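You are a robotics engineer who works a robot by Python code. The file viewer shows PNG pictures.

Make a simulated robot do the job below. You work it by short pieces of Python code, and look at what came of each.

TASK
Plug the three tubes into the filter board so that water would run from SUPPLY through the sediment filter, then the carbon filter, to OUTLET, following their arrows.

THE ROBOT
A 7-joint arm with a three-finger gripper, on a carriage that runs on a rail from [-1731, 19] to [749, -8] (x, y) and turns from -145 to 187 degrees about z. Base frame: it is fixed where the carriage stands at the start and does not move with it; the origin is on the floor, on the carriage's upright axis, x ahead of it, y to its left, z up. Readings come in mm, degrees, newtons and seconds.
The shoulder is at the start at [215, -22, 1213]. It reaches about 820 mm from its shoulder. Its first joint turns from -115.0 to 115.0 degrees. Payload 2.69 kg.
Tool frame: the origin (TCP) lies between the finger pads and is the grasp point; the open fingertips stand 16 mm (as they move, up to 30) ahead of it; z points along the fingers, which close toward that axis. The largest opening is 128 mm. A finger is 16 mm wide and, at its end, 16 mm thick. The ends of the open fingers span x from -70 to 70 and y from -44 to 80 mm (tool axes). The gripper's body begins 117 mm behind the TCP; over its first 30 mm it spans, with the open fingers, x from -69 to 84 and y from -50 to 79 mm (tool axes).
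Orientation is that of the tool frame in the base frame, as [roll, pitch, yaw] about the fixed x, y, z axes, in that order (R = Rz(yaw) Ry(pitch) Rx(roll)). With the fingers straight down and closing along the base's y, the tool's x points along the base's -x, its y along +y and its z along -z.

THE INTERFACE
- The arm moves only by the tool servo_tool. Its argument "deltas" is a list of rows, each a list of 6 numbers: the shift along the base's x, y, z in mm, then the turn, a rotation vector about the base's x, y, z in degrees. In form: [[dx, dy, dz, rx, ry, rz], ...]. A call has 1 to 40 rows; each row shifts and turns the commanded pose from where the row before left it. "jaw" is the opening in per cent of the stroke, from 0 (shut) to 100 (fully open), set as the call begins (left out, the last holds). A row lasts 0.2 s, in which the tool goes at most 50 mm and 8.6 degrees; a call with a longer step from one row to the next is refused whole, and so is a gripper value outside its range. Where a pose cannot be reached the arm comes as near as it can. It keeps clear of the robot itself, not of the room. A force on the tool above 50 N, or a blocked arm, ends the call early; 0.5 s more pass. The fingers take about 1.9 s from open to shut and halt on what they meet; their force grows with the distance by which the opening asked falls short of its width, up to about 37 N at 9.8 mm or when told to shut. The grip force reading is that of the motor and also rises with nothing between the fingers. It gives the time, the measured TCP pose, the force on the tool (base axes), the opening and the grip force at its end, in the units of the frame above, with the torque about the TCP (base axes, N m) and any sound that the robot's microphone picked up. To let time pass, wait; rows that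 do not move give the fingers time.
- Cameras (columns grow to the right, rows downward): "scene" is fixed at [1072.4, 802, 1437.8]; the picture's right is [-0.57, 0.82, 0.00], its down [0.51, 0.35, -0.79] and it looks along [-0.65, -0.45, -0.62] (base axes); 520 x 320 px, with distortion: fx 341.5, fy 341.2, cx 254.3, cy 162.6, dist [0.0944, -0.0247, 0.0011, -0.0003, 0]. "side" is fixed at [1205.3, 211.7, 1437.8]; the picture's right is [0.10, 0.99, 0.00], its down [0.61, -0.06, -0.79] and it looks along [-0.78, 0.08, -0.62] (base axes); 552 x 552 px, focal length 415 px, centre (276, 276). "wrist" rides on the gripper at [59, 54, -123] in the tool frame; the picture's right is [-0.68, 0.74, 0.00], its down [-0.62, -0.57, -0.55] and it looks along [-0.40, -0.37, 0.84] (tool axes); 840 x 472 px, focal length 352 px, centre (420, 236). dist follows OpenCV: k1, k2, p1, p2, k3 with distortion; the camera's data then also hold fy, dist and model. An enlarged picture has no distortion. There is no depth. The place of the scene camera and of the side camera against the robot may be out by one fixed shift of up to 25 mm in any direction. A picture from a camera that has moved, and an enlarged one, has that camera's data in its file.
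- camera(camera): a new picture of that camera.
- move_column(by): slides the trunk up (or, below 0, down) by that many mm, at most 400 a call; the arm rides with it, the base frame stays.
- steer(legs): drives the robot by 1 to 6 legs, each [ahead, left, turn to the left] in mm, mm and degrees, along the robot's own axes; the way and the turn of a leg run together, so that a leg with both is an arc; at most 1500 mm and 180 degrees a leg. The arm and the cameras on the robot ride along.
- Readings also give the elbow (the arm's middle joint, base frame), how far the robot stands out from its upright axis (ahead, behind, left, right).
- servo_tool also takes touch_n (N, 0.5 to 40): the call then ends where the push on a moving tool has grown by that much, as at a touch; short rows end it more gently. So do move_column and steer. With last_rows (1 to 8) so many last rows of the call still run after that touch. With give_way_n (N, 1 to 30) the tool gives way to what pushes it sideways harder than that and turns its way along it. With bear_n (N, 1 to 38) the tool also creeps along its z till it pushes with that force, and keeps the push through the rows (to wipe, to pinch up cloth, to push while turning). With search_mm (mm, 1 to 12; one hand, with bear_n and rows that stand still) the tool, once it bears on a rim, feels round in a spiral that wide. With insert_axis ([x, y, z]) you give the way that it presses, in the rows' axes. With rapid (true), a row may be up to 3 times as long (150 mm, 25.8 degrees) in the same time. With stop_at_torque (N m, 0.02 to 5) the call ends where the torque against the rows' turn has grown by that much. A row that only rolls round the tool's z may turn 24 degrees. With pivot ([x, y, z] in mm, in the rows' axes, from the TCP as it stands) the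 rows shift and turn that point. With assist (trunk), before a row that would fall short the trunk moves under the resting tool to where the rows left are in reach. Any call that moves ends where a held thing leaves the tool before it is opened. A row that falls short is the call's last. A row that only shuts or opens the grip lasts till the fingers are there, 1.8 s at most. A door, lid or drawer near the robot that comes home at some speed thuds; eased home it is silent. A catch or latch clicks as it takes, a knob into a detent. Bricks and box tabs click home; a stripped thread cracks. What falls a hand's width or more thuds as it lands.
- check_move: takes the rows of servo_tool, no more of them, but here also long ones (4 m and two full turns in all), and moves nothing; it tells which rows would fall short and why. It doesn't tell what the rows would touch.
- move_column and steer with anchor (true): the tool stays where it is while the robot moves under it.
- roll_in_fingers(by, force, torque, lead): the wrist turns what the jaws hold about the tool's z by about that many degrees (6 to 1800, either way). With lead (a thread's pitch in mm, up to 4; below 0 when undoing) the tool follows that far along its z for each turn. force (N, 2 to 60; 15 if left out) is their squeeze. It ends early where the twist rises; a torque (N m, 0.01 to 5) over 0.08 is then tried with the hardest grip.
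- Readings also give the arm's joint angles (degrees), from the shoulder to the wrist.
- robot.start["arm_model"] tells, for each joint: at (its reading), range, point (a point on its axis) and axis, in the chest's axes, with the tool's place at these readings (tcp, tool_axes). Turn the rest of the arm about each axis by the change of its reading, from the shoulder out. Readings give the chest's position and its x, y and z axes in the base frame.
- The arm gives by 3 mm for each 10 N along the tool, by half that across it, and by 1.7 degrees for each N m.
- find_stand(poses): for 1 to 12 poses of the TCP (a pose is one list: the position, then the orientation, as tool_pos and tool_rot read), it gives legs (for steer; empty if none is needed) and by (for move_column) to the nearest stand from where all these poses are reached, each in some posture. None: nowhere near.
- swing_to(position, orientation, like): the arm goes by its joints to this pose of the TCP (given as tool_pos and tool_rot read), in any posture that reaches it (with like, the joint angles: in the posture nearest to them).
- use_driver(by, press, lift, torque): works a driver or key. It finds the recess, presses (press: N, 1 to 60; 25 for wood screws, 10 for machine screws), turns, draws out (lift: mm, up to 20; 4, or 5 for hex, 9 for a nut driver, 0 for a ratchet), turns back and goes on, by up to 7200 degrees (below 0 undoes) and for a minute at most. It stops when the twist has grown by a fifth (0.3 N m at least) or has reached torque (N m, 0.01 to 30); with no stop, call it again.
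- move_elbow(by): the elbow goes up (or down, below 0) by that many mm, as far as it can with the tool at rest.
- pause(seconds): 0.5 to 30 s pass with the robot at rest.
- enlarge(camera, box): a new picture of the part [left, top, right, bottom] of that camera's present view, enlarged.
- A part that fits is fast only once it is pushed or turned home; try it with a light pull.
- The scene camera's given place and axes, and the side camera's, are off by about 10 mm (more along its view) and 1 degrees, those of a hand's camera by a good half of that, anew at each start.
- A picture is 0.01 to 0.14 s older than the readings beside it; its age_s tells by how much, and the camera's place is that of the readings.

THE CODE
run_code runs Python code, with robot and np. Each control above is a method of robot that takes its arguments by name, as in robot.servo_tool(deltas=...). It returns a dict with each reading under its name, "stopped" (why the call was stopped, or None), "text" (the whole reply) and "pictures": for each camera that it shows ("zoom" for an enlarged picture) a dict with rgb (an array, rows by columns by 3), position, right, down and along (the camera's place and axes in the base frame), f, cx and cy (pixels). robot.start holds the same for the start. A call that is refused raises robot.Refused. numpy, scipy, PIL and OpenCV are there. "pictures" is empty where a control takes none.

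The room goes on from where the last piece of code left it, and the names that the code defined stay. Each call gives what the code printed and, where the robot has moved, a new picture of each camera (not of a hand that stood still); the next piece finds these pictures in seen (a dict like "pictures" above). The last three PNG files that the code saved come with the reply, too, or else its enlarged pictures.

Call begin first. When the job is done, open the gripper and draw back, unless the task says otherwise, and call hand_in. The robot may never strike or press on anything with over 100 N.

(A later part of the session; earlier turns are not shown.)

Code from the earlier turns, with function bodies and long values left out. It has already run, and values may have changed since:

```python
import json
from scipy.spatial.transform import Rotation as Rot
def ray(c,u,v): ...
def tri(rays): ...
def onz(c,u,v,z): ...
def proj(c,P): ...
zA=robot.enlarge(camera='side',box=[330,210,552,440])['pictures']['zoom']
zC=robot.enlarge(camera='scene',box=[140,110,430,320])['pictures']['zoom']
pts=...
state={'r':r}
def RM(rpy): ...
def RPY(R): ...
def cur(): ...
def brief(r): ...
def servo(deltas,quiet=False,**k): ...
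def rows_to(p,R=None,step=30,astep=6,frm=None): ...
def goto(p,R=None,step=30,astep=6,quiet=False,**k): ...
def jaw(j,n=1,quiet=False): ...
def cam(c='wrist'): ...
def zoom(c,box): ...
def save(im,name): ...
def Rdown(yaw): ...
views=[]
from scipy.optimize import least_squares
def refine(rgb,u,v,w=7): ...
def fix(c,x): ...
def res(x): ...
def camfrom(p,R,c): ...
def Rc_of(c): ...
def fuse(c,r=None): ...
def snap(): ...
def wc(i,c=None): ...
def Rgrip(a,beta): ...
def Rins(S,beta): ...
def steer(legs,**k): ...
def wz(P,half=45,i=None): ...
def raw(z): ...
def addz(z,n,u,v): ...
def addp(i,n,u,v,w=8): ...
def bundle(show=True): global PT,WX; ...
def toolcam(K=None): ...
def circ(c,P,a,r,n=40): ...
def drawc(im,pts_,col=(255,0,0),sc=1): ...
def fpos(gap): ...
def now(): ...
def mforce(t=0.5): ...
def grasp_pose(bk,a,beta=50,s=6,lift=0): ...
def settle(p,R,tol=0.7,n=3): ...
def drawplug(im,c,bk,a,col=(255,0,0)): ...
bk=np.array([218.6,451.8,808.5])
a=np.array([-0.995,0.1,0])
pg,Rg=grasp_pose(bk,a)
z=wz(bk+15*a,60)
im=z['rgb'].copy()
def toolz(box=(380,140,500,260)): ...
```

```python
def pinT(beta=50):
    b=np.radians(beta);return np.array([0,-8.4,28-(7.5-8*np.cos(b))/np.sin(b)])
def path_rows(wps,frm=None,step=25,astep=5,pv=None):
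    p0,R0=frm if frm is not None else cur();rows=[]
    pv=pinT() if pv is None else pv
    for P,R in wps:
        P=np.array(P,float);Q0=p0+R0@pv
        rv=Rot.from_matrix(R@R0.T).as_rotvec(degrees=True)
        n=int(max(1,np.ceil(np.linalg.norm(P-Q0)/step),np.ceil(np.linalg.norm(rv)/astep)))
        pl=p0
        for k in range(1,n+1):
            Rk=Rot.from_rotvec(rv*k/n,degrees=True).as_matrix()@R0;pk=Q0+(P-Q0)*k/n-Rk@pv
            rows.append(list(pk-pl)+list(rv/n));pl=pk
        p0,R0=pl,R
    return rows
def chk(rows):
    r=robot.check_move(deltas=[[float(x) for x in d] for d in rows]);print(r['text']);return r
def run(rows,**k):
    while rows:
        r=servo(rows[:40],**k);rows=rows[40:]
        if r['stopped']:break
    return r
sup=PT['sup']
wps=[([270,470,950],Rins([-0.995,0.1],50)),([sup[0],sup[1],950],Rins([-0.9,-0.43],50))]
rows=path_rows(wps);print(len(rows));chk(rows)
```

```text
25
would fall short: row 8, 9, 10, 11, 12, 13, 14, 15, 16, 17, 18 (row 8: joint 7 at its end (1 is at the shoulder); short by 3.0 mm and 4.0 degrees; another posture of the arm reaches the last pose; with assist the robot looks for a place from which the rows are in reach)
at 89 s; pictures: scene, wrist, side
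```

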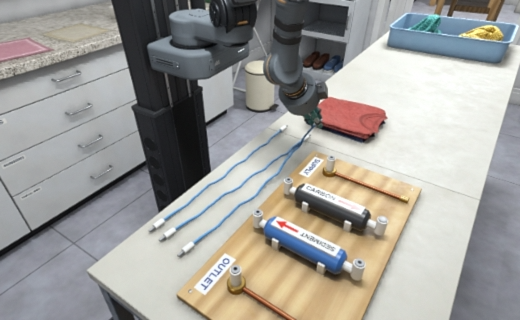

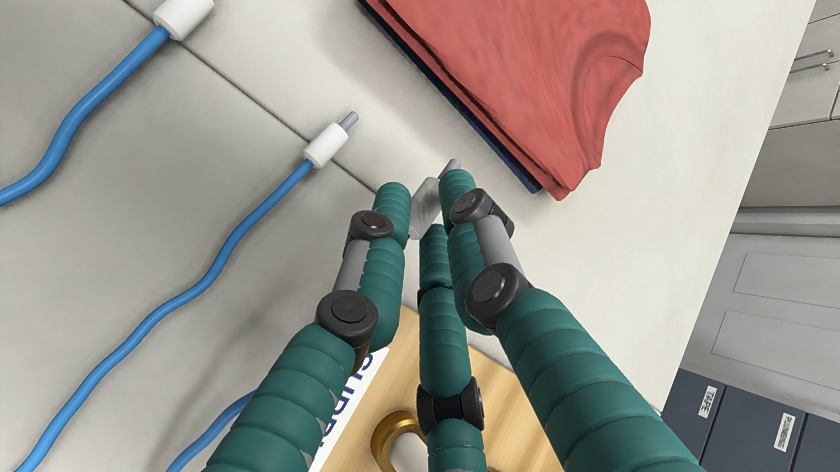

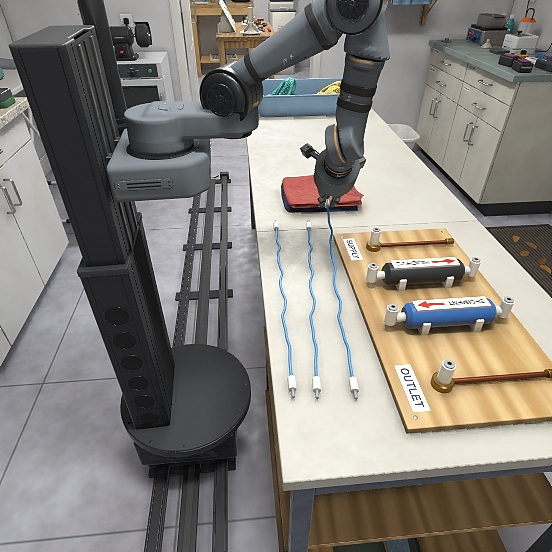

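```python
AM=robot.start['arm_model'];AT=np.array(AM['at']);RG=np.array(AM['range']);AP=np.array(AM['point']);AX=np.array(AM['axis']);AX=AX/np.linalg.norm(AX,axis=1)[:,None]
TA=np.array(AM['tool_axes']).T
def chest(r=None):
    r=r or state['r'];return np.array(r['chest position'],float),np.array(r['chest axes'],float).T
def fk(q,ch=None,full=False):
    cp,cR=ch or chest();R=cR.copy();t=cp.copy();P=[];A=[]
    for k in range(7):
        P.append(R@AP[k]+t);A.append(R@AX[k])
        Rk=Rot.from_rotvec(AX[k]*np.radians(q[k]-AT[k])).as_matrix()
        t=t+R@(AP[k]-Rk@AP[k]);R=R@Rk
    p=R@np.array(AM['tcp'])+t
    return (p,R@TA,np.array(P),np.array(A)) if full else (p,R@TA)
def ik(p,R,q0,ch=None,it=60):
    q=np.array(q0,float)
    for _ in range(it):
        pp,RR,P,A=fk(q,ch,True)
        e=np.r_[p-pp,200*Rot.from_matrix(R@RR.T).as_rotvec()]
        if np.linalg.norm(e)<0.05:break
        J=np.vstack([np.cross(A,pp-P).T,200*A.T])
        dq=J.T@np.linalg.solve(J@J.T+25*np.eye(6),e);dq=np.degrees(dq);dq*=min(1,10/np.abs(dq).max())
        q=np.clip(q+dq,RG[:,0],RG[:,1])
    return q,np.linalg.norm(e)
def Q(): return np.array(state['r']['joint angles'])
print(fk(Q())[0],cur()[0],RPY(fk(Q())[1]))
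R1=Rins([-0.9,-0.43],50);p1=np.array([sup[0],sup[1],950])-R1@pinT()
for q0 in ([0,0,30,120,0,40,0],[-30,30,30,120,-60,60,60],[0,0,30,120,60,-60,-60]):
    print(ik(p1,R1,q0))
R2=Rgrip([-0.995,0.1,0],90);p2=np.array([260,480,950])-R2@pinT()
q2,e=ik(p2,R2,[0,0,30,120,0,40,0]);print(q2,e)
for t in np.linspace(0,1,9):
    p,R=fk(Q()*(1-t)+q2*t);print(p+R@pinT(),RPY(R))
```

```text
[230.49 450.13 911.78] [231.1 451.2 913.3] [140.09   0.28 -95.8 ]
(array([ -17.07,   -9.6 ,   46.53,  130.33, -100.26,   58.71,   70.21]), np.float64(0.0001226974632537849))
(array([ -36.82,   20.99,   46.78,  128.93, -109.86,   57.88,   68.95]), np.float64(0.011082009924313392))
(array([-25.22,   3.11,  46.48, 130.67, 106.29, -58.4 , -78.12]), np.float64(0.013168636497224558))
[ -4.33  -1.04  22.06 132.89  -7.4   29.     5.46] 0.004347032429819325
[221.   451.22 887.27] [140.09   0.28 -95.8 ]
[254.65 490.47 873.11] [150.47   6.5  -96.37]
[286.9  519.72 871.04] [160.23  10.79 -95.92]
[313.28 537.52 877.99] [168.94  12.96 -95.19]
[330.1  543.6  890.39] [175.98  13.14 -94.76]
[334.56 538.85 905.05] [-179.15   11.59  -94.89]
[324.78 525.11 919.9 ] [-176.78    8.64  -95.43]
[299.87 504.71 934.46] [-177.04    4.65  -95.92]
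[260. 480. 950.] [180.     0.   -95.74]
at 89 s; pictures: none, as the robot has not moved
```

```python
Rmid=Rot.from_euler('x',30,degrees=True).as_matrix()@Rgrip([-1,0,0],90)
print(Rmid[:,2])
wps=[([260,460,930],Rmid),([310,520,950],Rins([-0.9,-0.43],50))]
rows=path_rows(wps);print(len(rows));r=chk(rows)
def simrows(rows,every=3):
    q=Q();p,R=fk(q)
    for k,d in enumerate(rows):
        p=p+d[:3];R=Rot.from_rotvec(d[3:],degrees=True).as_matrix()@R;q,e=ik(p,R,q)
        if k%every==0 or k==len(rows)-1 or e>1:print(k,np.round(q),round(e,1))
simrows(rows)
```

```text
[-0.    0.5  -0.87]
22
every row is in reach
0 [  0.  27.  45. 144. -83. -41.  81.] 0.0
2 [-15.  47.  38. 147. -79. -35.  69.] 3.1
3 [-25.  59.  36. 147. -78. -32.  65.] 0.9
6 [-50.  85.  31. 146. -60. -27.  43.] 0.0
9 [-82. 108.  34. 138. -26. -26.  16.] 0.0
12 [-85.  99.  34. 132.  23. -17. -34.] 0.0
15 [-69.  74.  34. 137.  61. -30. -63.] 0.0
18 [-64.  59.  40. 132.  84. -43. -77.] 0.0
21 [-63.  52.  48. 125.  99. -57. -84.] 0.0
at 91 s; pictures: scene, wrist, side
```

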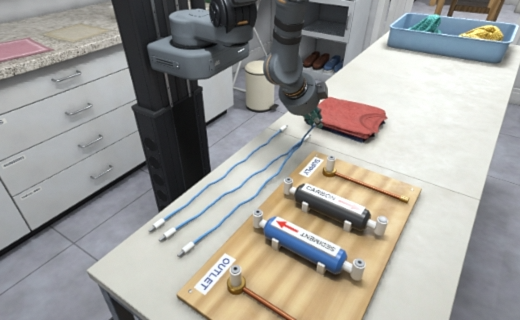

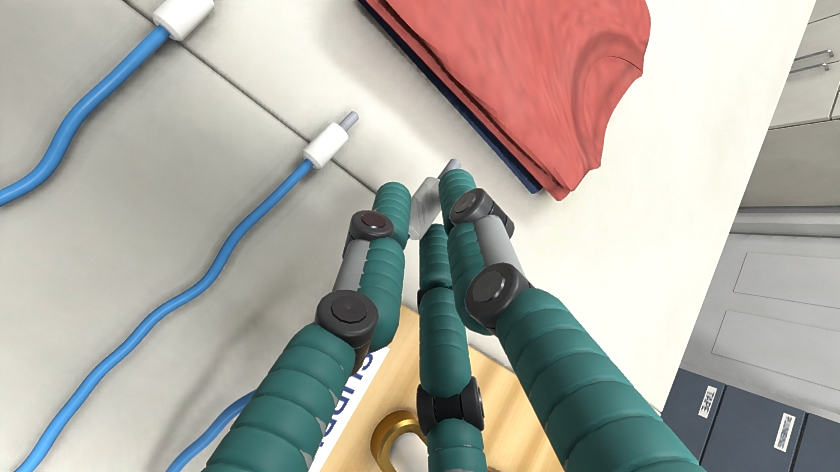

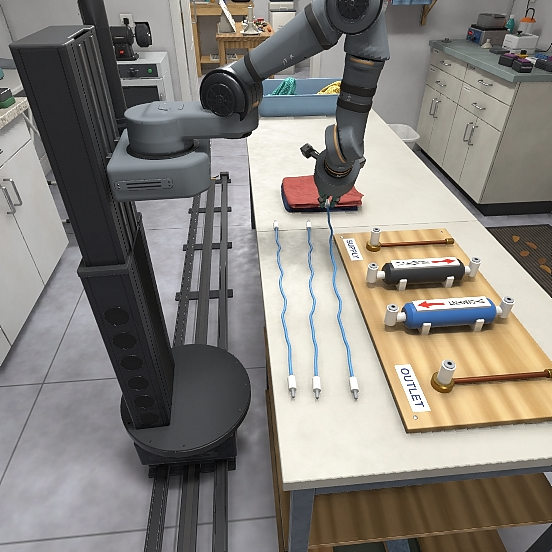

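```python
run(rows)
tz2=toolz((322,140,536,260))
zs=zoom('side',[280,130,440,290])
zs2=zoom('scene',[240,70,400,200])
```

```text
t 97.6 pos [287.5, 509.2, 957.6] rot [-130.2, -0.5, -64.6] F [0.4, 0.6, -0.4] M [0.01, 0.03, -0.01] gap 17.0 gf 36.7 J [-62.0, 50.7, 48.0, 124.9, 99.2, -56.8, -84.8] stop: None
    ["joints allow a turn about the tool's z of: [230.0, -100.0]"]
at 98 s; pictures: scene, wrist, side, 132_zoom.png, 133_zoom.png, 134_zoom.png
```

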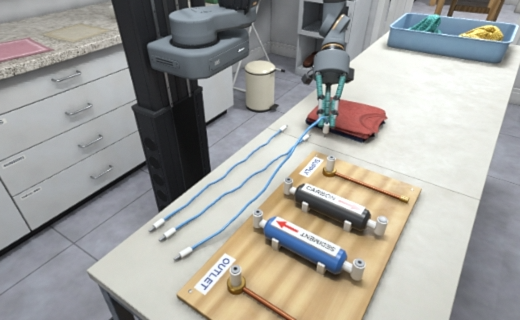

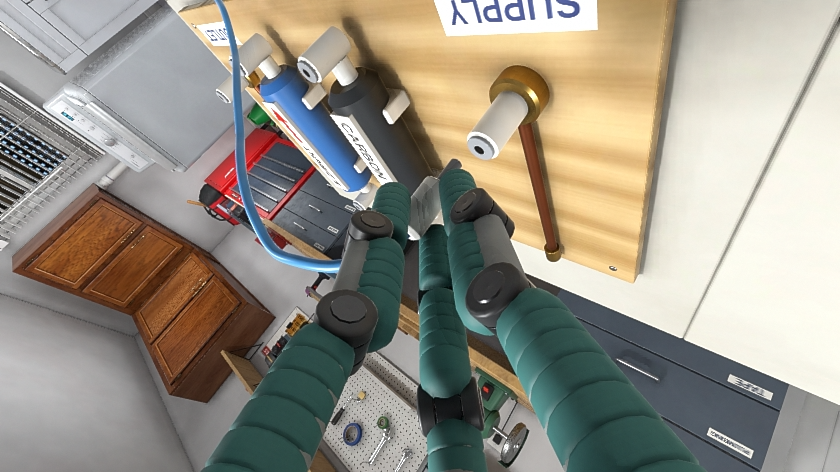

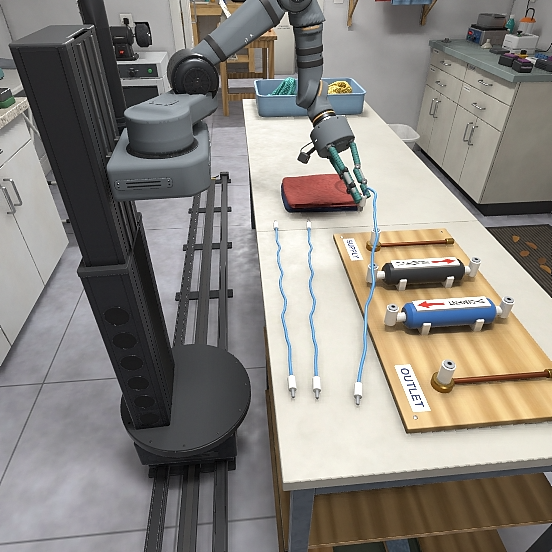

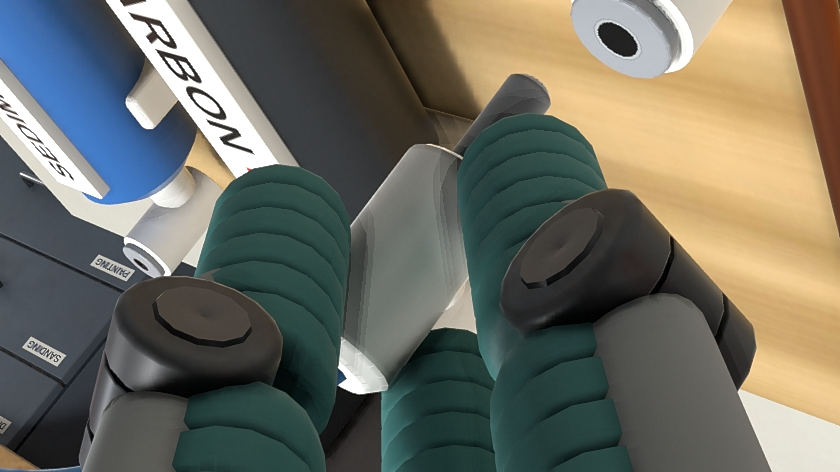

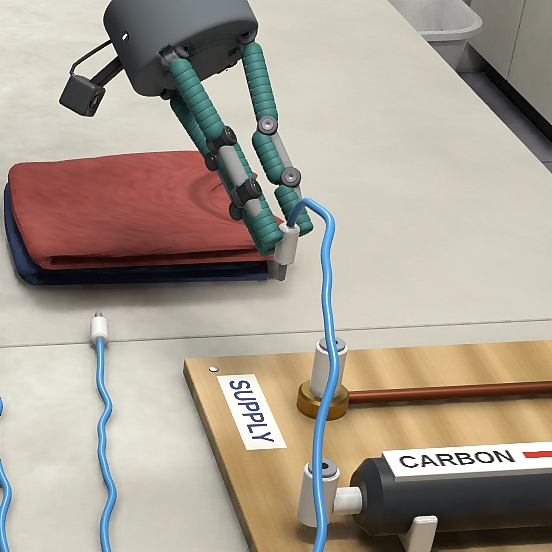

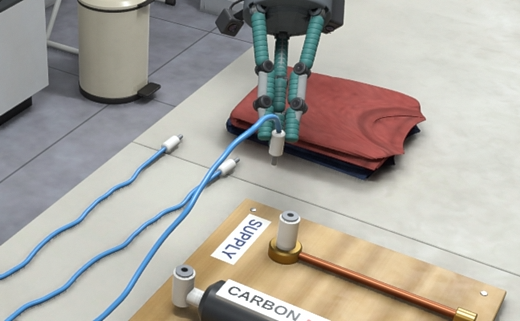

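```python
FX={}
for nm,z,k,w in(('side',zA,0,6),('scene',zC,1,4)):
    ob=[]
    for n in('sup','cL','cR','sL','sR','out'):
        _,u,v=pts[n][k]
        if not(nm=='scene' and n=='cR'):u,v=refine(z['rgb'],u,v,w)
        ob.append((PT[n],u,v))
    ob.append((PT['sc2'],pts['screw2'][k][1]+.5,pts['screw2'][k][2]+.5))
    def rs(x):
        c=fix(z,x);return np.r_[np.concatenate([(proj(c,P)-[u,v])/0.7 for P,u,v in ob]),x[:3]/20,x[3:]/1.2]
    s=least_squares(rs,np.zeros(6));FX[nm]=s.x;print(nm,s.x,s.fun[:-6]*0.7)
def fz(nm,P,half=24):
    c=fix(robot.start['pictures'][nm],FX[nm]);u,v=proj(c,P)
    if nm=='side':b=[u-46,v-46,u+46,v+46] if half==24 else [u-half,v-half,u+half,v+half]
    else:b=[u-half*1.7,v-half*1.05,u+half*1.7,v+half*1.05]
    z=zoom(nm,b);d=fix(z,FX[nm]);d.pop('dist',None);return d
def linedist(o,d,P,a):
    n=np.cross(d,a);return abs((P-o)@n)/np.linalg.norm(n)
def ptdist(o,d,P):
    e=(P-o)-d*((P-o)@d);return e
def fitplug(c,sleeve,stem,tip,bkc=None,extra=(),beta=50):
    b=np.radians(beta);a0=np.array([0,np.sin(b),np.cos(b)]);bk0=pinT(beta)-6*a0
    def un(x):
        return bk0+x[:3],Rot.from_rotvec(x[3:],degrees=True).as_matrix()@a0
    def rs(x):
        B,a=un(x);o=[]
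        for u,v in sleeve:o.append((linedist(*ray(c,u,v),B,a)-7.5)/0.15)
        for u,v in stem:o.append((linedist(*ray(c,u,v),B,a)-3.3)/0.2)
        if tip:o+=list(ptdist(*ray(c,*tip),B+41*a)/0.3)
        for (oo,dd),s_,sg in extra:o+=list(ptdist(oo,dd,B+s_*a)/sg)
        pin=B+6*a
        o+=[pin[0]/0.4]+list(x[:3]/3)+list(x[3:]/6)
        return np.array(o)
    s=least_squares(rs,np.zeros(6));B,a=un(s.x)
    print('bk',B,'a',np.round(a,3),'beta',np.degrees(np.arctan2(a[1],a[2])),'tip',B+41*a,'res',np.round(s.fun[:-6],1))
    return B,a
B,A=fitplug(tz2,[(355,224),(411,148),(392,385),(462,284)],[(454,147),(503,79)],(528,94))
im=tz2['rgb'].copy();drawplug(im,tz2,B,A);save(im,'a.png')
p,R=now();ims=[]
for nm in('side','scene'):
    z=fz(nm,p+R@(B+20*A));im=z['rgb'].copy();drawplug(im,z,p+R@B,R@A);save(im,nm+'.png')
```

```text
side [-2.46 17.05  7.12  0.35 -0.06 -0.02] [-0.93 -3.   -0.07  0.71 -0.07  0.5   0.36  0.44  0.05  0.38 -0.12 -0.55  0.78  1.54]
scene [ -2.94  12.54 -16.77   0.87   0.42   0.42] [-0.32 -0.97 -0.01  0.13  1.16 -0.41  0.23  0.47 -1.    0.92  0.29 -0.66 -0.43  0.49]
bk [ -0.18 -12.11  25.45] a [-0.01  0.75  0.66] beta 48.92727537099198 tip [-0.38 18.8  52.39] res [-1.4 -0.5 -0.1 -1.4 -0.   0.7  0.5 -0.3  0.1 -0.5]
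at 102 s; pictures: a.png, side.png, scene.png
```

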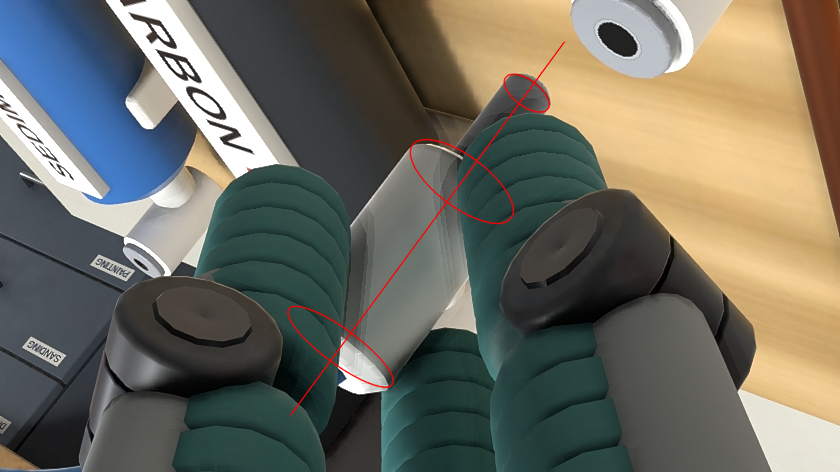

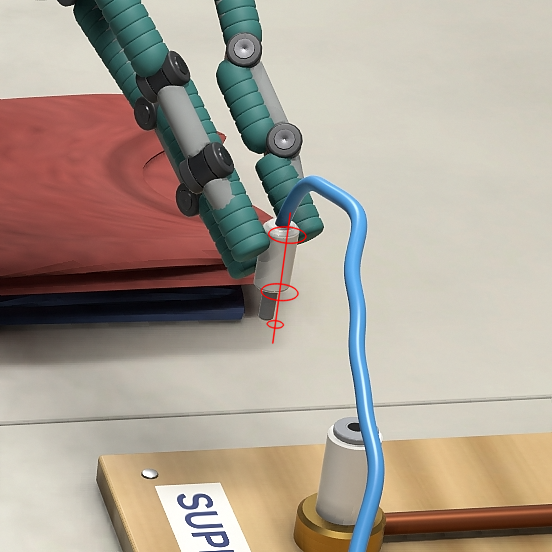

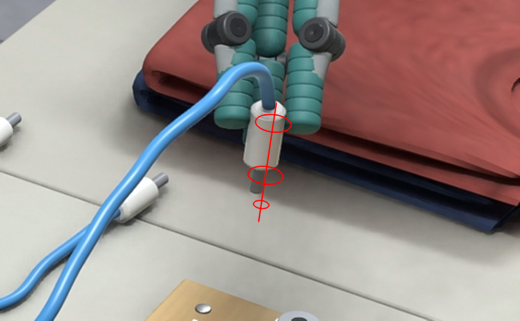

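```python
a0=np.array([0,np.sin(np.radians(50)),np.cos(np.radians(50))])
B=np.array([0,-11.5,22.]);A=a0.copy()
def ins_pose(port,S,B,A,h):
    R=Rins(S,50);w=R@A;ax=np.cross(w,[0,0,-1.]);R=Rot.from_rotvec(ax/ (np.linalg.norm(ax)+1e-9)*np.arcsin(np.linalg.norm(ax))).as_matrix()@R
    return np.array(port)+[0,0,h]-R@(B+41*A),R
S=[-0.9,-0.43]
p,R=ins_pose(sup,S,B,A,30);goto(p,R)
p,R=ins_pose(sup,S,B,A,10);goto(p,R);settle(p,R,tol=1.2,n=1)
def look3(P,draw=None):
    Z={}
    i=snap();Z['wrist']=wz(P,40,i)
    for nm in('side','scene'):Z[nm]=fz(nm,P+[0,0,15])
    for nm,z in Z.items():
        im=z['rgb'].copy()
        if draw:draw(im,z,views[i]['pf'],views[i]['Rf'])
        save(im,nm+'.png')
    return Z,i
Z,i=look3(sup+[0,0,10])
```

```text
t 105.7 pos [312.5, 543.2, 949.0] rot [-129.9, 0.2, -64.4] F [-0.1, 0.2, 0.8] M [-0.05, 0.0, 0.03] gap 17.2 gf 37.5 J [-58.2, 51.4, 53.1, 118.7, 94.6, -56.2, -85.3] stop: None
    ["joints allow a turn about the tool's z of: [260.0, -90.0]"]
t 106.5 pos [310.9, 544.9, 931.0] rot [-130.2, 0.0, -64.4] F [-0.3, 0.0, -0.3] M [-0.05, 0.06, -0.03] gap 17.2 gf 37.2 J [-57.9, 50.9, 56.8, 116.8, 93.7, -56.4, -83.2] stop: None
    ["joints allow a turn about the tool's z of: [250.0, -100.0]"]
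at [311.28 544.04 927.99] err [ 0.2  -0.2   0.69]
at 108 s; pictures: scene, wrist, side, wrist.png, side.png, scene.png
```

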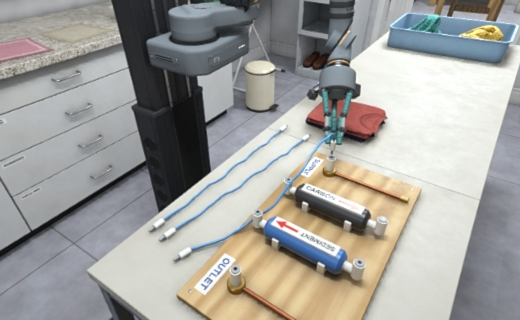

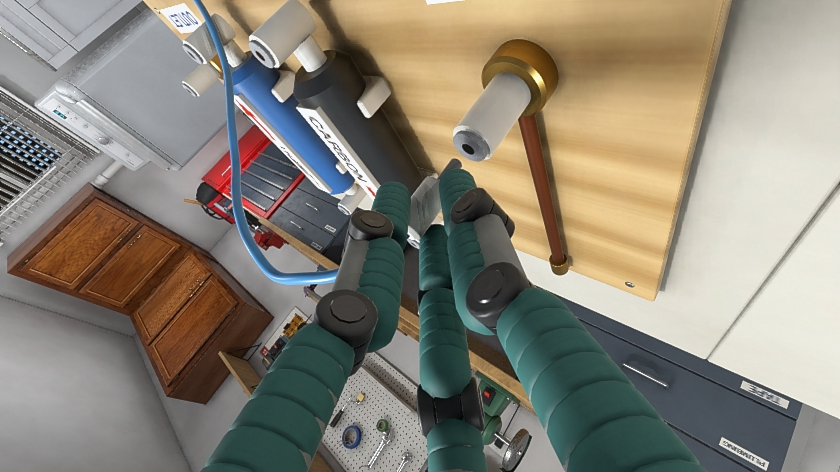

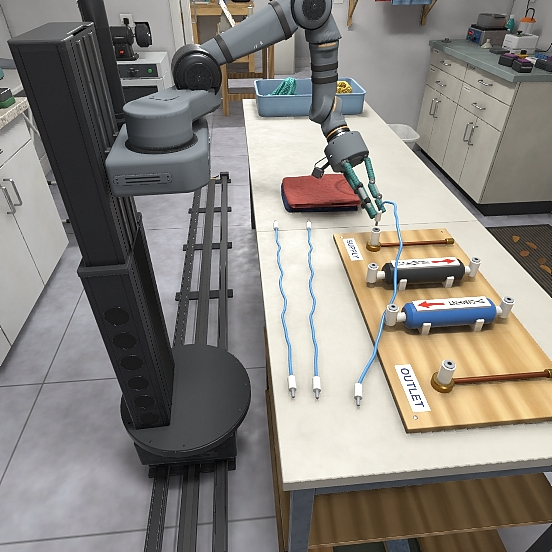

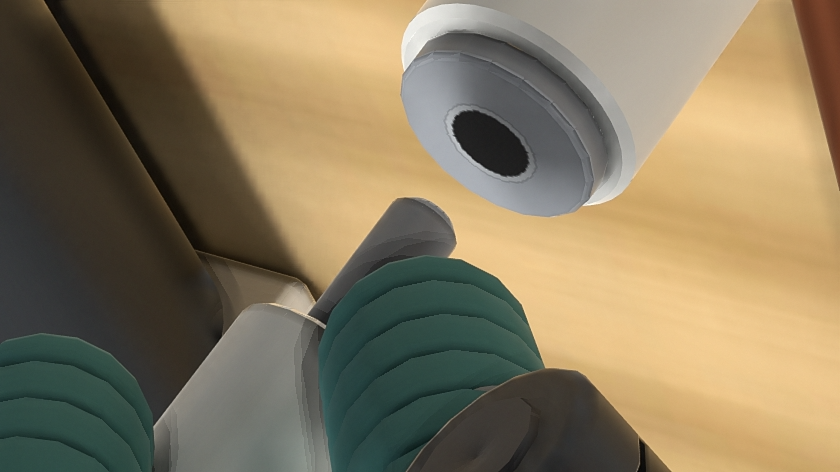

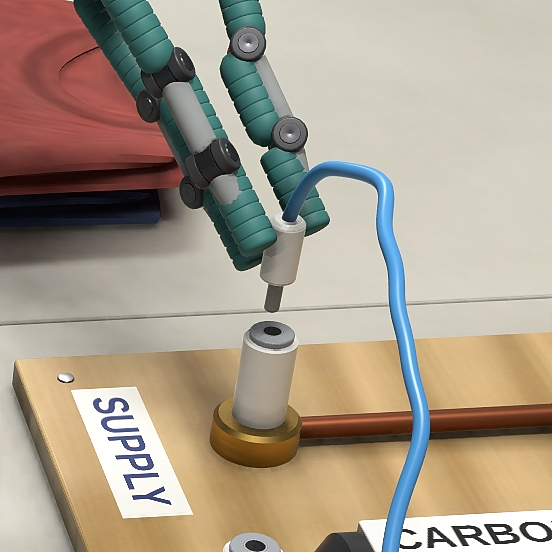

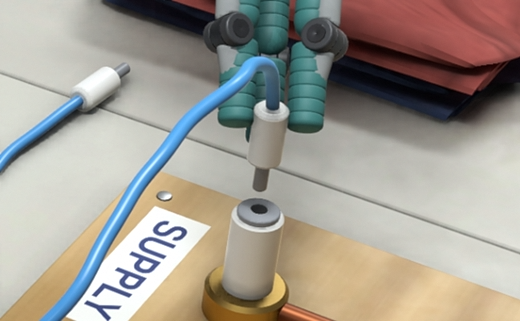

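```python
def rel(Z,port,hole,feat):
    rs=[]
    for nm,uv in feat.items():
        o,d=ray(Z[nm],*hole[nm]);e=ptdist(o,d,port)
        o2,d2=ray(Z[nm],*uv);rs.append((o2+e,d2))
    P,er=tri(rs);print('rel',P-port,np.round(er,2));return P
hole=dict(wrist=(490,143),side=(272,331),scene=(259,208))
T=rel(Z,sup,hole,dict(wrist=(424,224),side=(272,307),scene=(260,187)))
K=rel(Z,sup,hole,dict(side=(290,218),scene=(272,108)))
pf,Rf=views[i]['pf'],views[i]['Rf']
print('tip in tool',Rf.T@(T-pf),'back',Rf.T@(K-pf),(T-K)/np.linalg.norm(T-K),np.linalg.norm(T-K))
print(ptdist(*ray(Z['wrist'],490,143),sup))
```

```text
rel [-1.   -1.47 10.63] [0.31 0.52 0.27]
rel [ 1.6  -1.05 54.23] [0.43 0.43]
tip in tool [ 1.31 20.04 46.23] back [  1.87 -15.06  20.24] [-0.06 -0.01 -1.  ] 43.67331704690114
[-0.18  0.28  0.16]
at 108 s; pictures: none, as the robot has not moved
```

```python
tipT=Rf.T@(T-pf)
servo([[1.0,1.4,-5,0,-2.0,0],[0]*6],pivot=[float(x) for x in Rf@tipT])
def tipnow():
    pf,Rf=now();return pf+Rf@tipT
print(tipnow()-sup)
Z,i=look3(sup+[0,0,5])
```

```text
t 111.8 pos [311.4, 546.4, 922.8] rot [-128.1, -0.6, -64.6] F [-0.3, -0.7, 0.3] M [0.0, -0.04, -0.06] gap 17.2 gf 36.9 J [-58.3, 50.4, 59.9, 114.8, 94.7, -59.2, -81.5] stop: None
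    ["joints allow a turn about the tool's z of: [250.0, -100.0]"]
[0.01 0.44 6.46]
at 113 s; pictures: scene, wrist, side, wrist.png, side.png, scene.png
```

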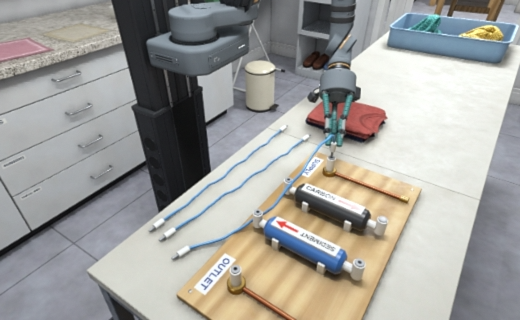

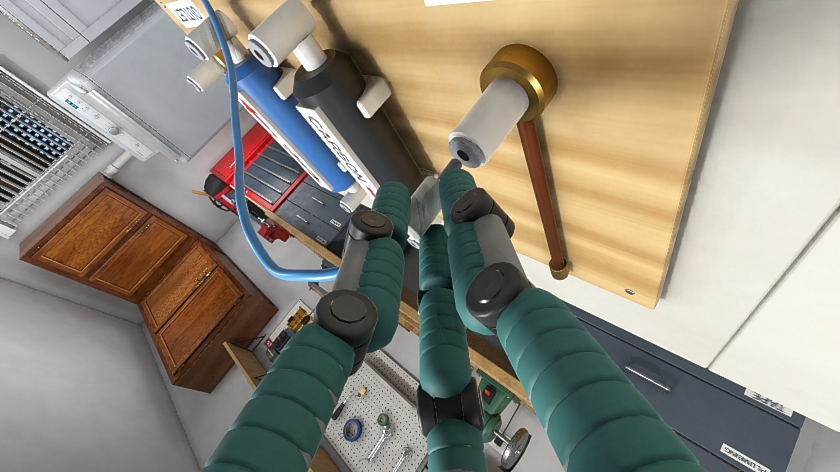

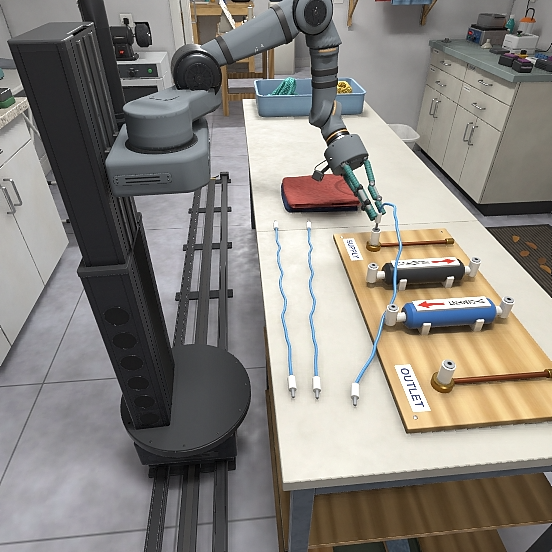

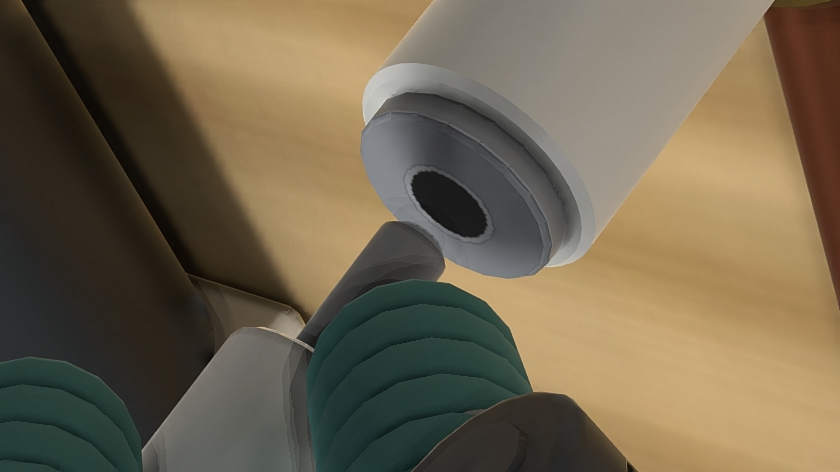

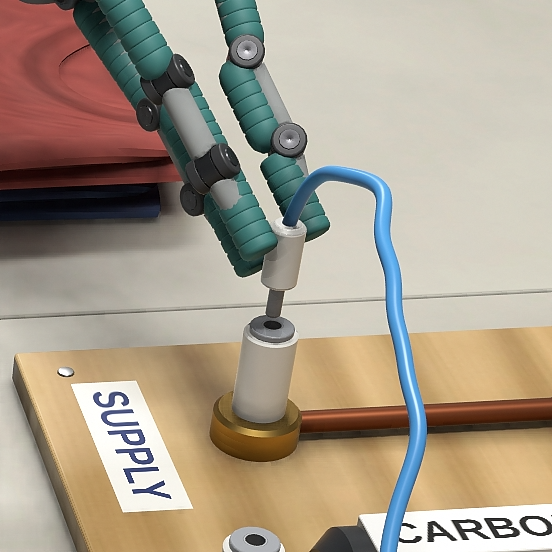

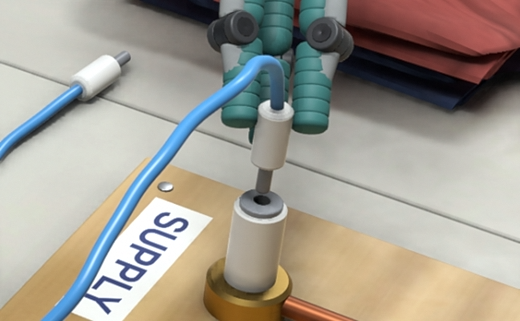

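```python
def step(d,port):
    r=servo([list(d)+[0,0,0],[0]*6,[0]*6,[0]*6],quiet=True)
    mf=[l for l in r['text'].split('\n') if l.startswith('mean force')]
    F=np.array(json.loads(mf[0].split(':')[1])) if mf else np.array(r['contact_force'])
    p,R=cur()
    ex=[l for l in r['text'].split('\n') if 'sound' in l or 'click' in l or 'heard' in l]
    print('tip',p+R@tipT-port,'F',F,'M',r['moment'],'gap',r['finger_gap'],r['stopped'] or '',ex or '')
    return F,r
for k in range(12):
    F,r=step([0,0,-1.5],sup)
    if np.linalg.norm(F)>6:break
print(r['text'])
Z,i=look3(sup+[0,0,5])
```

```text
tip [-0.42 -0.13  4.54] F [-0.02  0.11 -0.32] M [0.01, 0.02, -0.02] gap 17.2  
tip [-0.32 -0.43  3.24] F [-0.32  0.16 -0.02] M [0.01, -0.02, 0.0] gap 17.2  
tip [-0.22  0.27  2.44] F [-0.08  0.02 -0.12] M [0.01, 0.04, -0.02] gap 17.2  
tip [-0.22  0.27 -0.26] F [-0.28 -0.45 -0.33] M [-0.04, 0.03, -0.01] gap 17.2  
tip [ 0.08  1.37 -1.96] F [-0.2   0.09 -0.11] M [0.01, 0.0, 0.02] gap 17.2  
tip [ 1.05  0.11 -1.21] F [ 0.78 -1.5   0.33] M [-0.07, -0.03, -0.04] gap 17.2  
tip [ 0.6   0.55 -3.84] F [2.14 0.49 2.07] M [0.05, -0.1, -0.02] gap 17.2  
tip [-0.28  0.24 -5.27] F [1.78 0.13 3.17] M [-0.01, -0.12, 0.0] gap 17.2  
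tip [-0.18 -0.06 -6.47] F [ 2.01 -0.4   2.98] M [0.03, -0.15, -0.07] gap 17.2  
tip [ 0.71 -0.59 -8.08] F [ 1.71 -0.18  3.85] M [0.05, -0.15, -0.06] gap 17.2  
tip [ 0.69 -0.58 -8.45] F [1.6  0.49 5.17] M [0.06, -0.19, -0.01] gap 17.2  
tip [ 0.21 -0.18 -9.56] F [1.38 0.43 7.17] M [0.09, -0.21, -0.02] gap 17.2  
clock: 127.3
tool_pos: [310.7, 545.2, 906.8]
tool_rot: [-127.5, -0.6, -64.6]
contact_force: [0.9, 0.3, 6.9]
mean force: [1.38, 0.43, 7.17]
moment: [0.09, -0.21, -0.02]
finger_gap: 17.2
gripper_force: 37.1
joint angles: [-58.3, 49.9, 63.5, 112.8, 94.2, -60.4, -79.1]
elbow: [117.2, 400.8, 1308.2]
joints allow a turn about the tool's z of: [250.0, -100.0]
trunk travel left (down, up): [-828.0, 162.0]
robot x, y, heading: [301.1, -3.9, 92.0]
stands out: [582.0, 219.0, 2248.0, 660.0]
chest position: [303.8, -4.0, 1211.6]
chest axes: [[-0.0298, 0.9996, 0.0006], [-0.9996, -0.0298, 0.0001], [0.0001, -0.0006, 1.0]]
at 128 s; pictures: scene, wrist, side, wrist.png, side.png, scene.png
```

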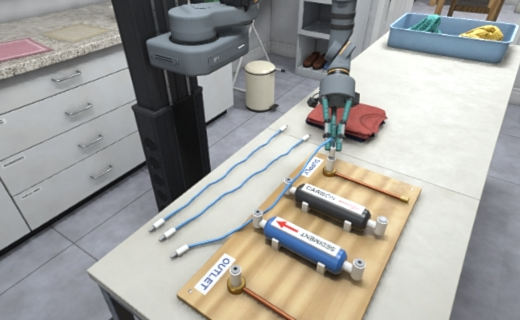

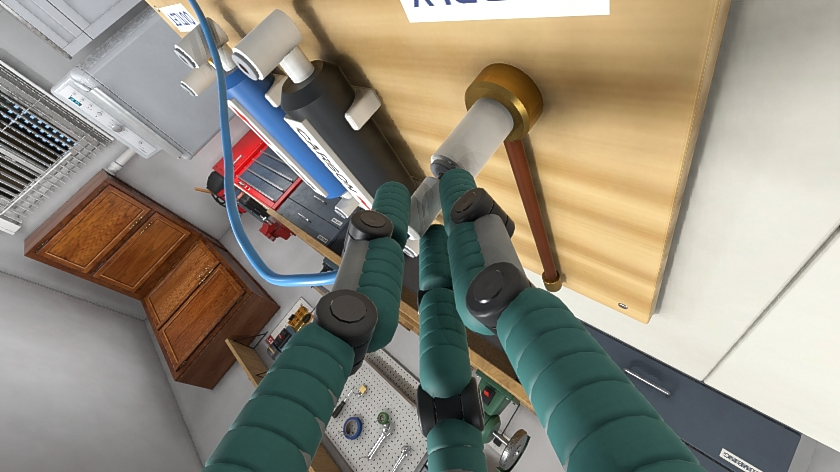

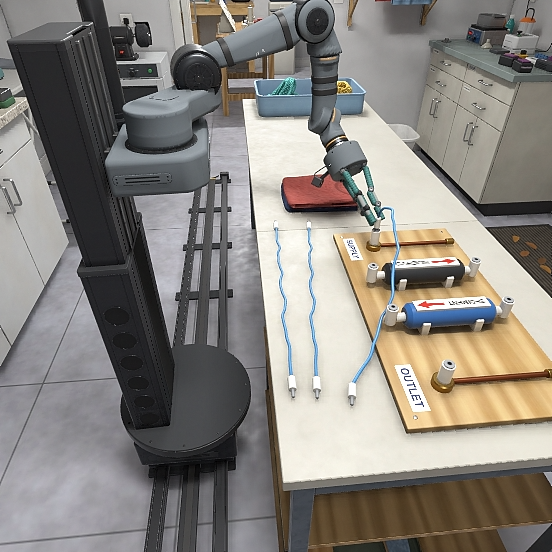

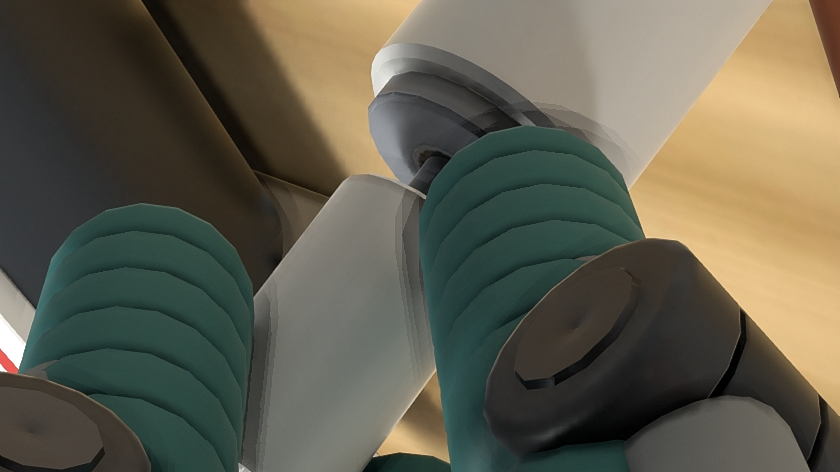

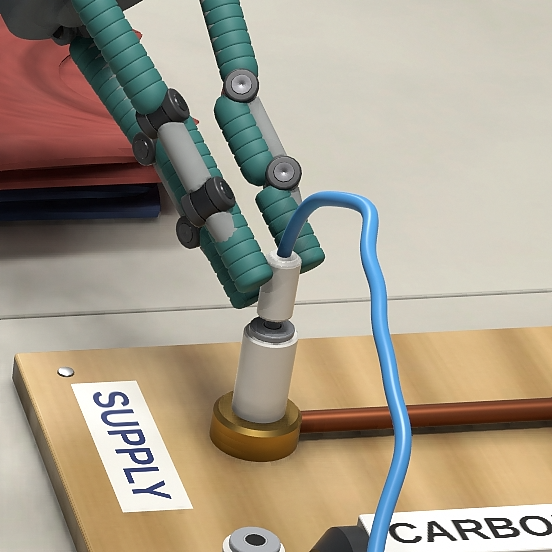

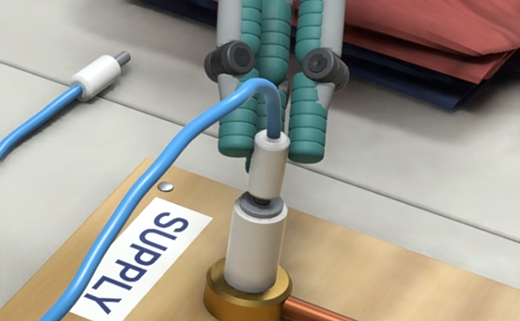

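```python
known=('clock','tool_pos','tool_rot','contact_force','moment','finger_gap','gripper_force','joint angles','elbow','trunk travel left (down, up)','robot x, y, heading','stands out','chest position','chest axes','mean force',"joints allow a turn about the tool's z of")
def step(d,port):
    r=servo([list(d)+[0,0,0],[0]*6,[0]*6,[0]*6],quiet=True)
    mf=[l for l in r['text'].split('\n') if l.startswith('mean force')]
    F=np.array(json.loads(mf[0].split(':')[1])) if mf else np.array(r['contact_force'])
    p,R=cur()
    ex=[l for l in r['text'].split('\n') if l.split(':')[0] not in known]
    print('tip',p+R@tipT-port,'F',F,'M',r['moment'],'gap',r['finger_gap'],r['stopped'] or '',ex or '')
    return F,r
for k in range(12):
    F,r=step([0.08*np.clip(F[0],-3,3),0.08*np.clip(F[1],-3,3),-1.0],sup)
    if np.linalg.norm(F)>23:break
Z,i=look3(sup+[0,0,5])
```

```text
tip [ 0.2  -0.29 -9.92] F [1.78 0.49 8.26] M [0.12, -0.24, 0.0] gap 17.2  
tip [ 0.22  0.62 -9.64] F [1.63 0.04 9.99] M [0.12, -0.26, 0.0] gap 17.2  
tip [ 0.29  0.55 -9.79] F [ 1.63  0.19 10.55] M [0.14, -0.29, 0.01] gap 17.2  
tip [ -0.47   1.05 -10.85] F [ 1.48  0.   12.15] M [0.11, -0.34, -0.02] gap 17.2  
tip [  0.12   0.68 -13.62] F [ 0.94 -0.71  9.89] M [0.07, -0.19, 0.01] gap 17.2  ['heard: snap']
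tip [  0.62  -0.32 -14.12] F [ 0.86 -0.93  9.9 ] M [0.08, -0.22, -0.03] gap 17.2  
tip [  0.02   0.48 -15.82] F [ 0.31 -0.9  10.18] M [0.08, -0.22, 0.0] gap 17.2  
tip [  0.12   0.52 -15.84] F [ 0.69 -1.48 13.03] M [0.07, -0.31, -0.07] gap 17.2  
tip [  0.31   0.62 -15.89] F [ 0.33 -1.95 15.68] M [0.1, -0.3, -0.04] gap 17.2  
tip [  0.53   0.66 -16.05] F [-0.12 -0.88 16.95] M [0.17, -0.35, -0.03] gap 17.2  
tip [  0.85   0.79 -15.98] F [ 1.48 -0.53 19.26] M [0.22, -0.42, -0.01] gap 17.2  
tip [  1.41   0.37 -15.34] F [ 0.64 -1.4  22.01] M [0.25, -0.47, -0.04] gap 17.2
at 143 s; pictures: scene, wrist, side, wrist.png, side.png, scene.png
```

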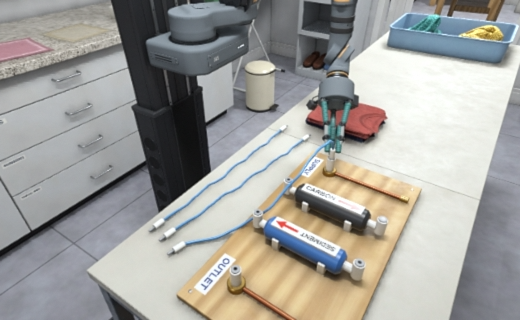

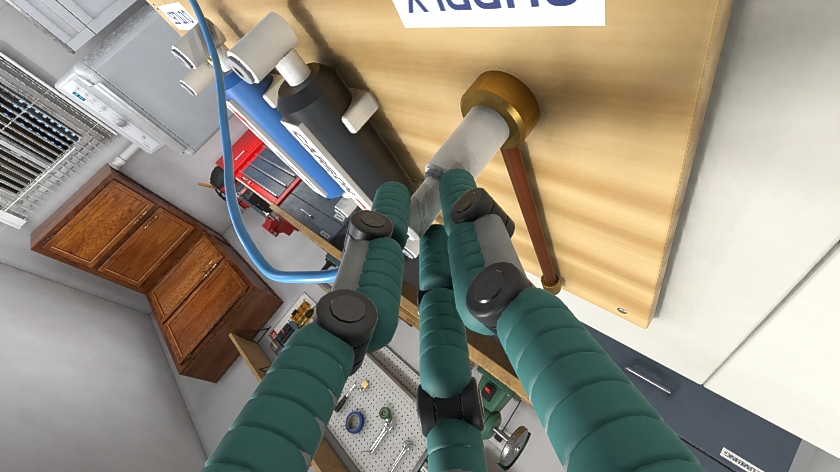

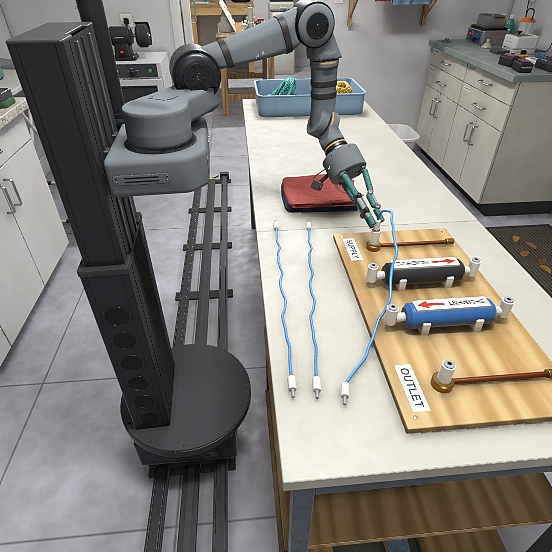

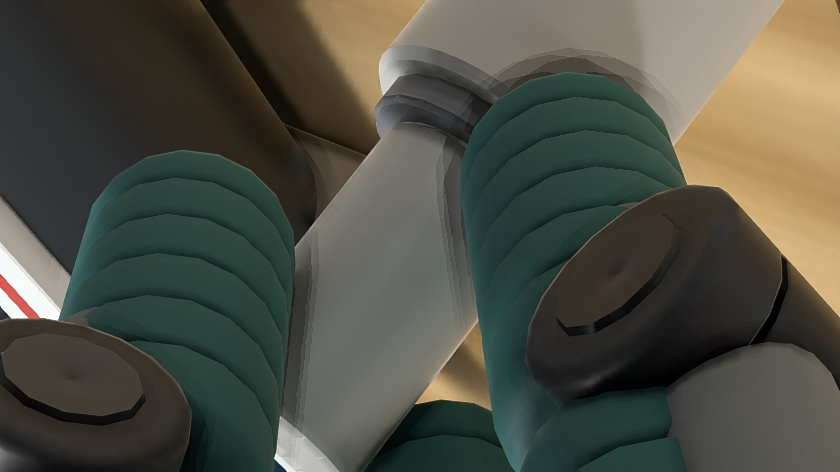

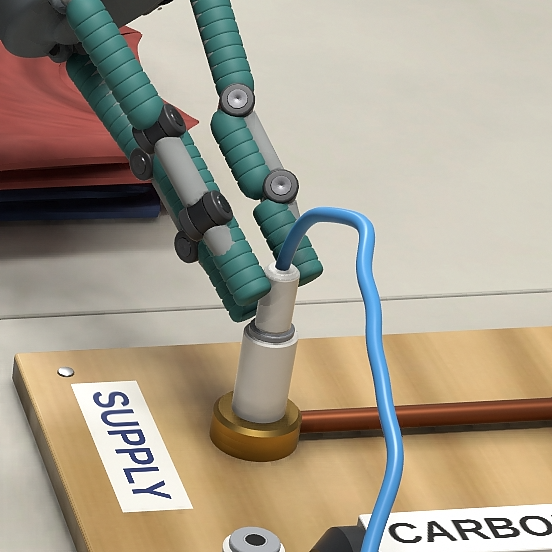

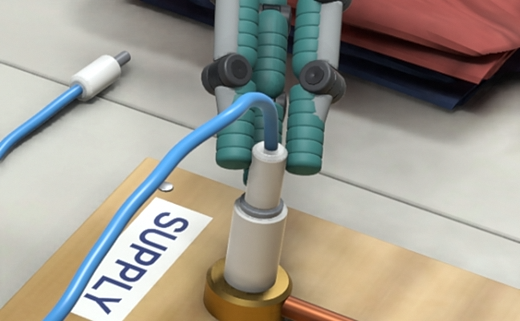

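```python
def pulltest(port,lim=5):
    F,r=step([0,0,4],port)
    for k in range(10):
        F,r=step([0.08*np.clip(F[0],-3,3),0.08*np.clip(F[1],-3,3),1.2],port)
        if F[2]<-lim:break
    F,r=step([0,0,F[2]*0.35-0.7],port)
    return F
pulltest(sup)
```

```text
tip [  1.26   0.12 -15.4 ] F [ 1.81 -0.47 12.71] M [0.14, -0.32, -0.05] gap 17.2  
tip [  1.26   0.17 -15.34] F [ 1.39  0.87 10.2 ] M [0.17, -0.27, 0.01] gap 17.2  
tip [  1.22   0.06 -15.28] F [1.54 0.07 8.3 ] M [0.19, -0.27, 0.03] gap 17.2  
tip [  1.08  -0.15 -15.35] F [1.49 1.29 4.5 ] M [0.12, -0.12, 0.02] gap 17.2  
tip [  1.06  -0.11 -15.35] F [1.03 2.1  3.74] M [0.13, -0.11, 0.0] gap 17.2  
tip [  1.3    0.1  -16.28] F [ 0.06  2.46 -1.14] M [0.08, 0.04, 0.07] gap 17.2  
tip [  1.27  -0.03 -16.18] F [-2.27 -0.29 -5.99] M [-0.07, 0.2, -0.02] gap 17.2  
tip [  1.49   0.07 -16.23] F [-0.74 -0.76  1.28] M [0.01, -0.04, -0.04] gap 17.2
at 154 s; pictures: scene, wrist, side
```

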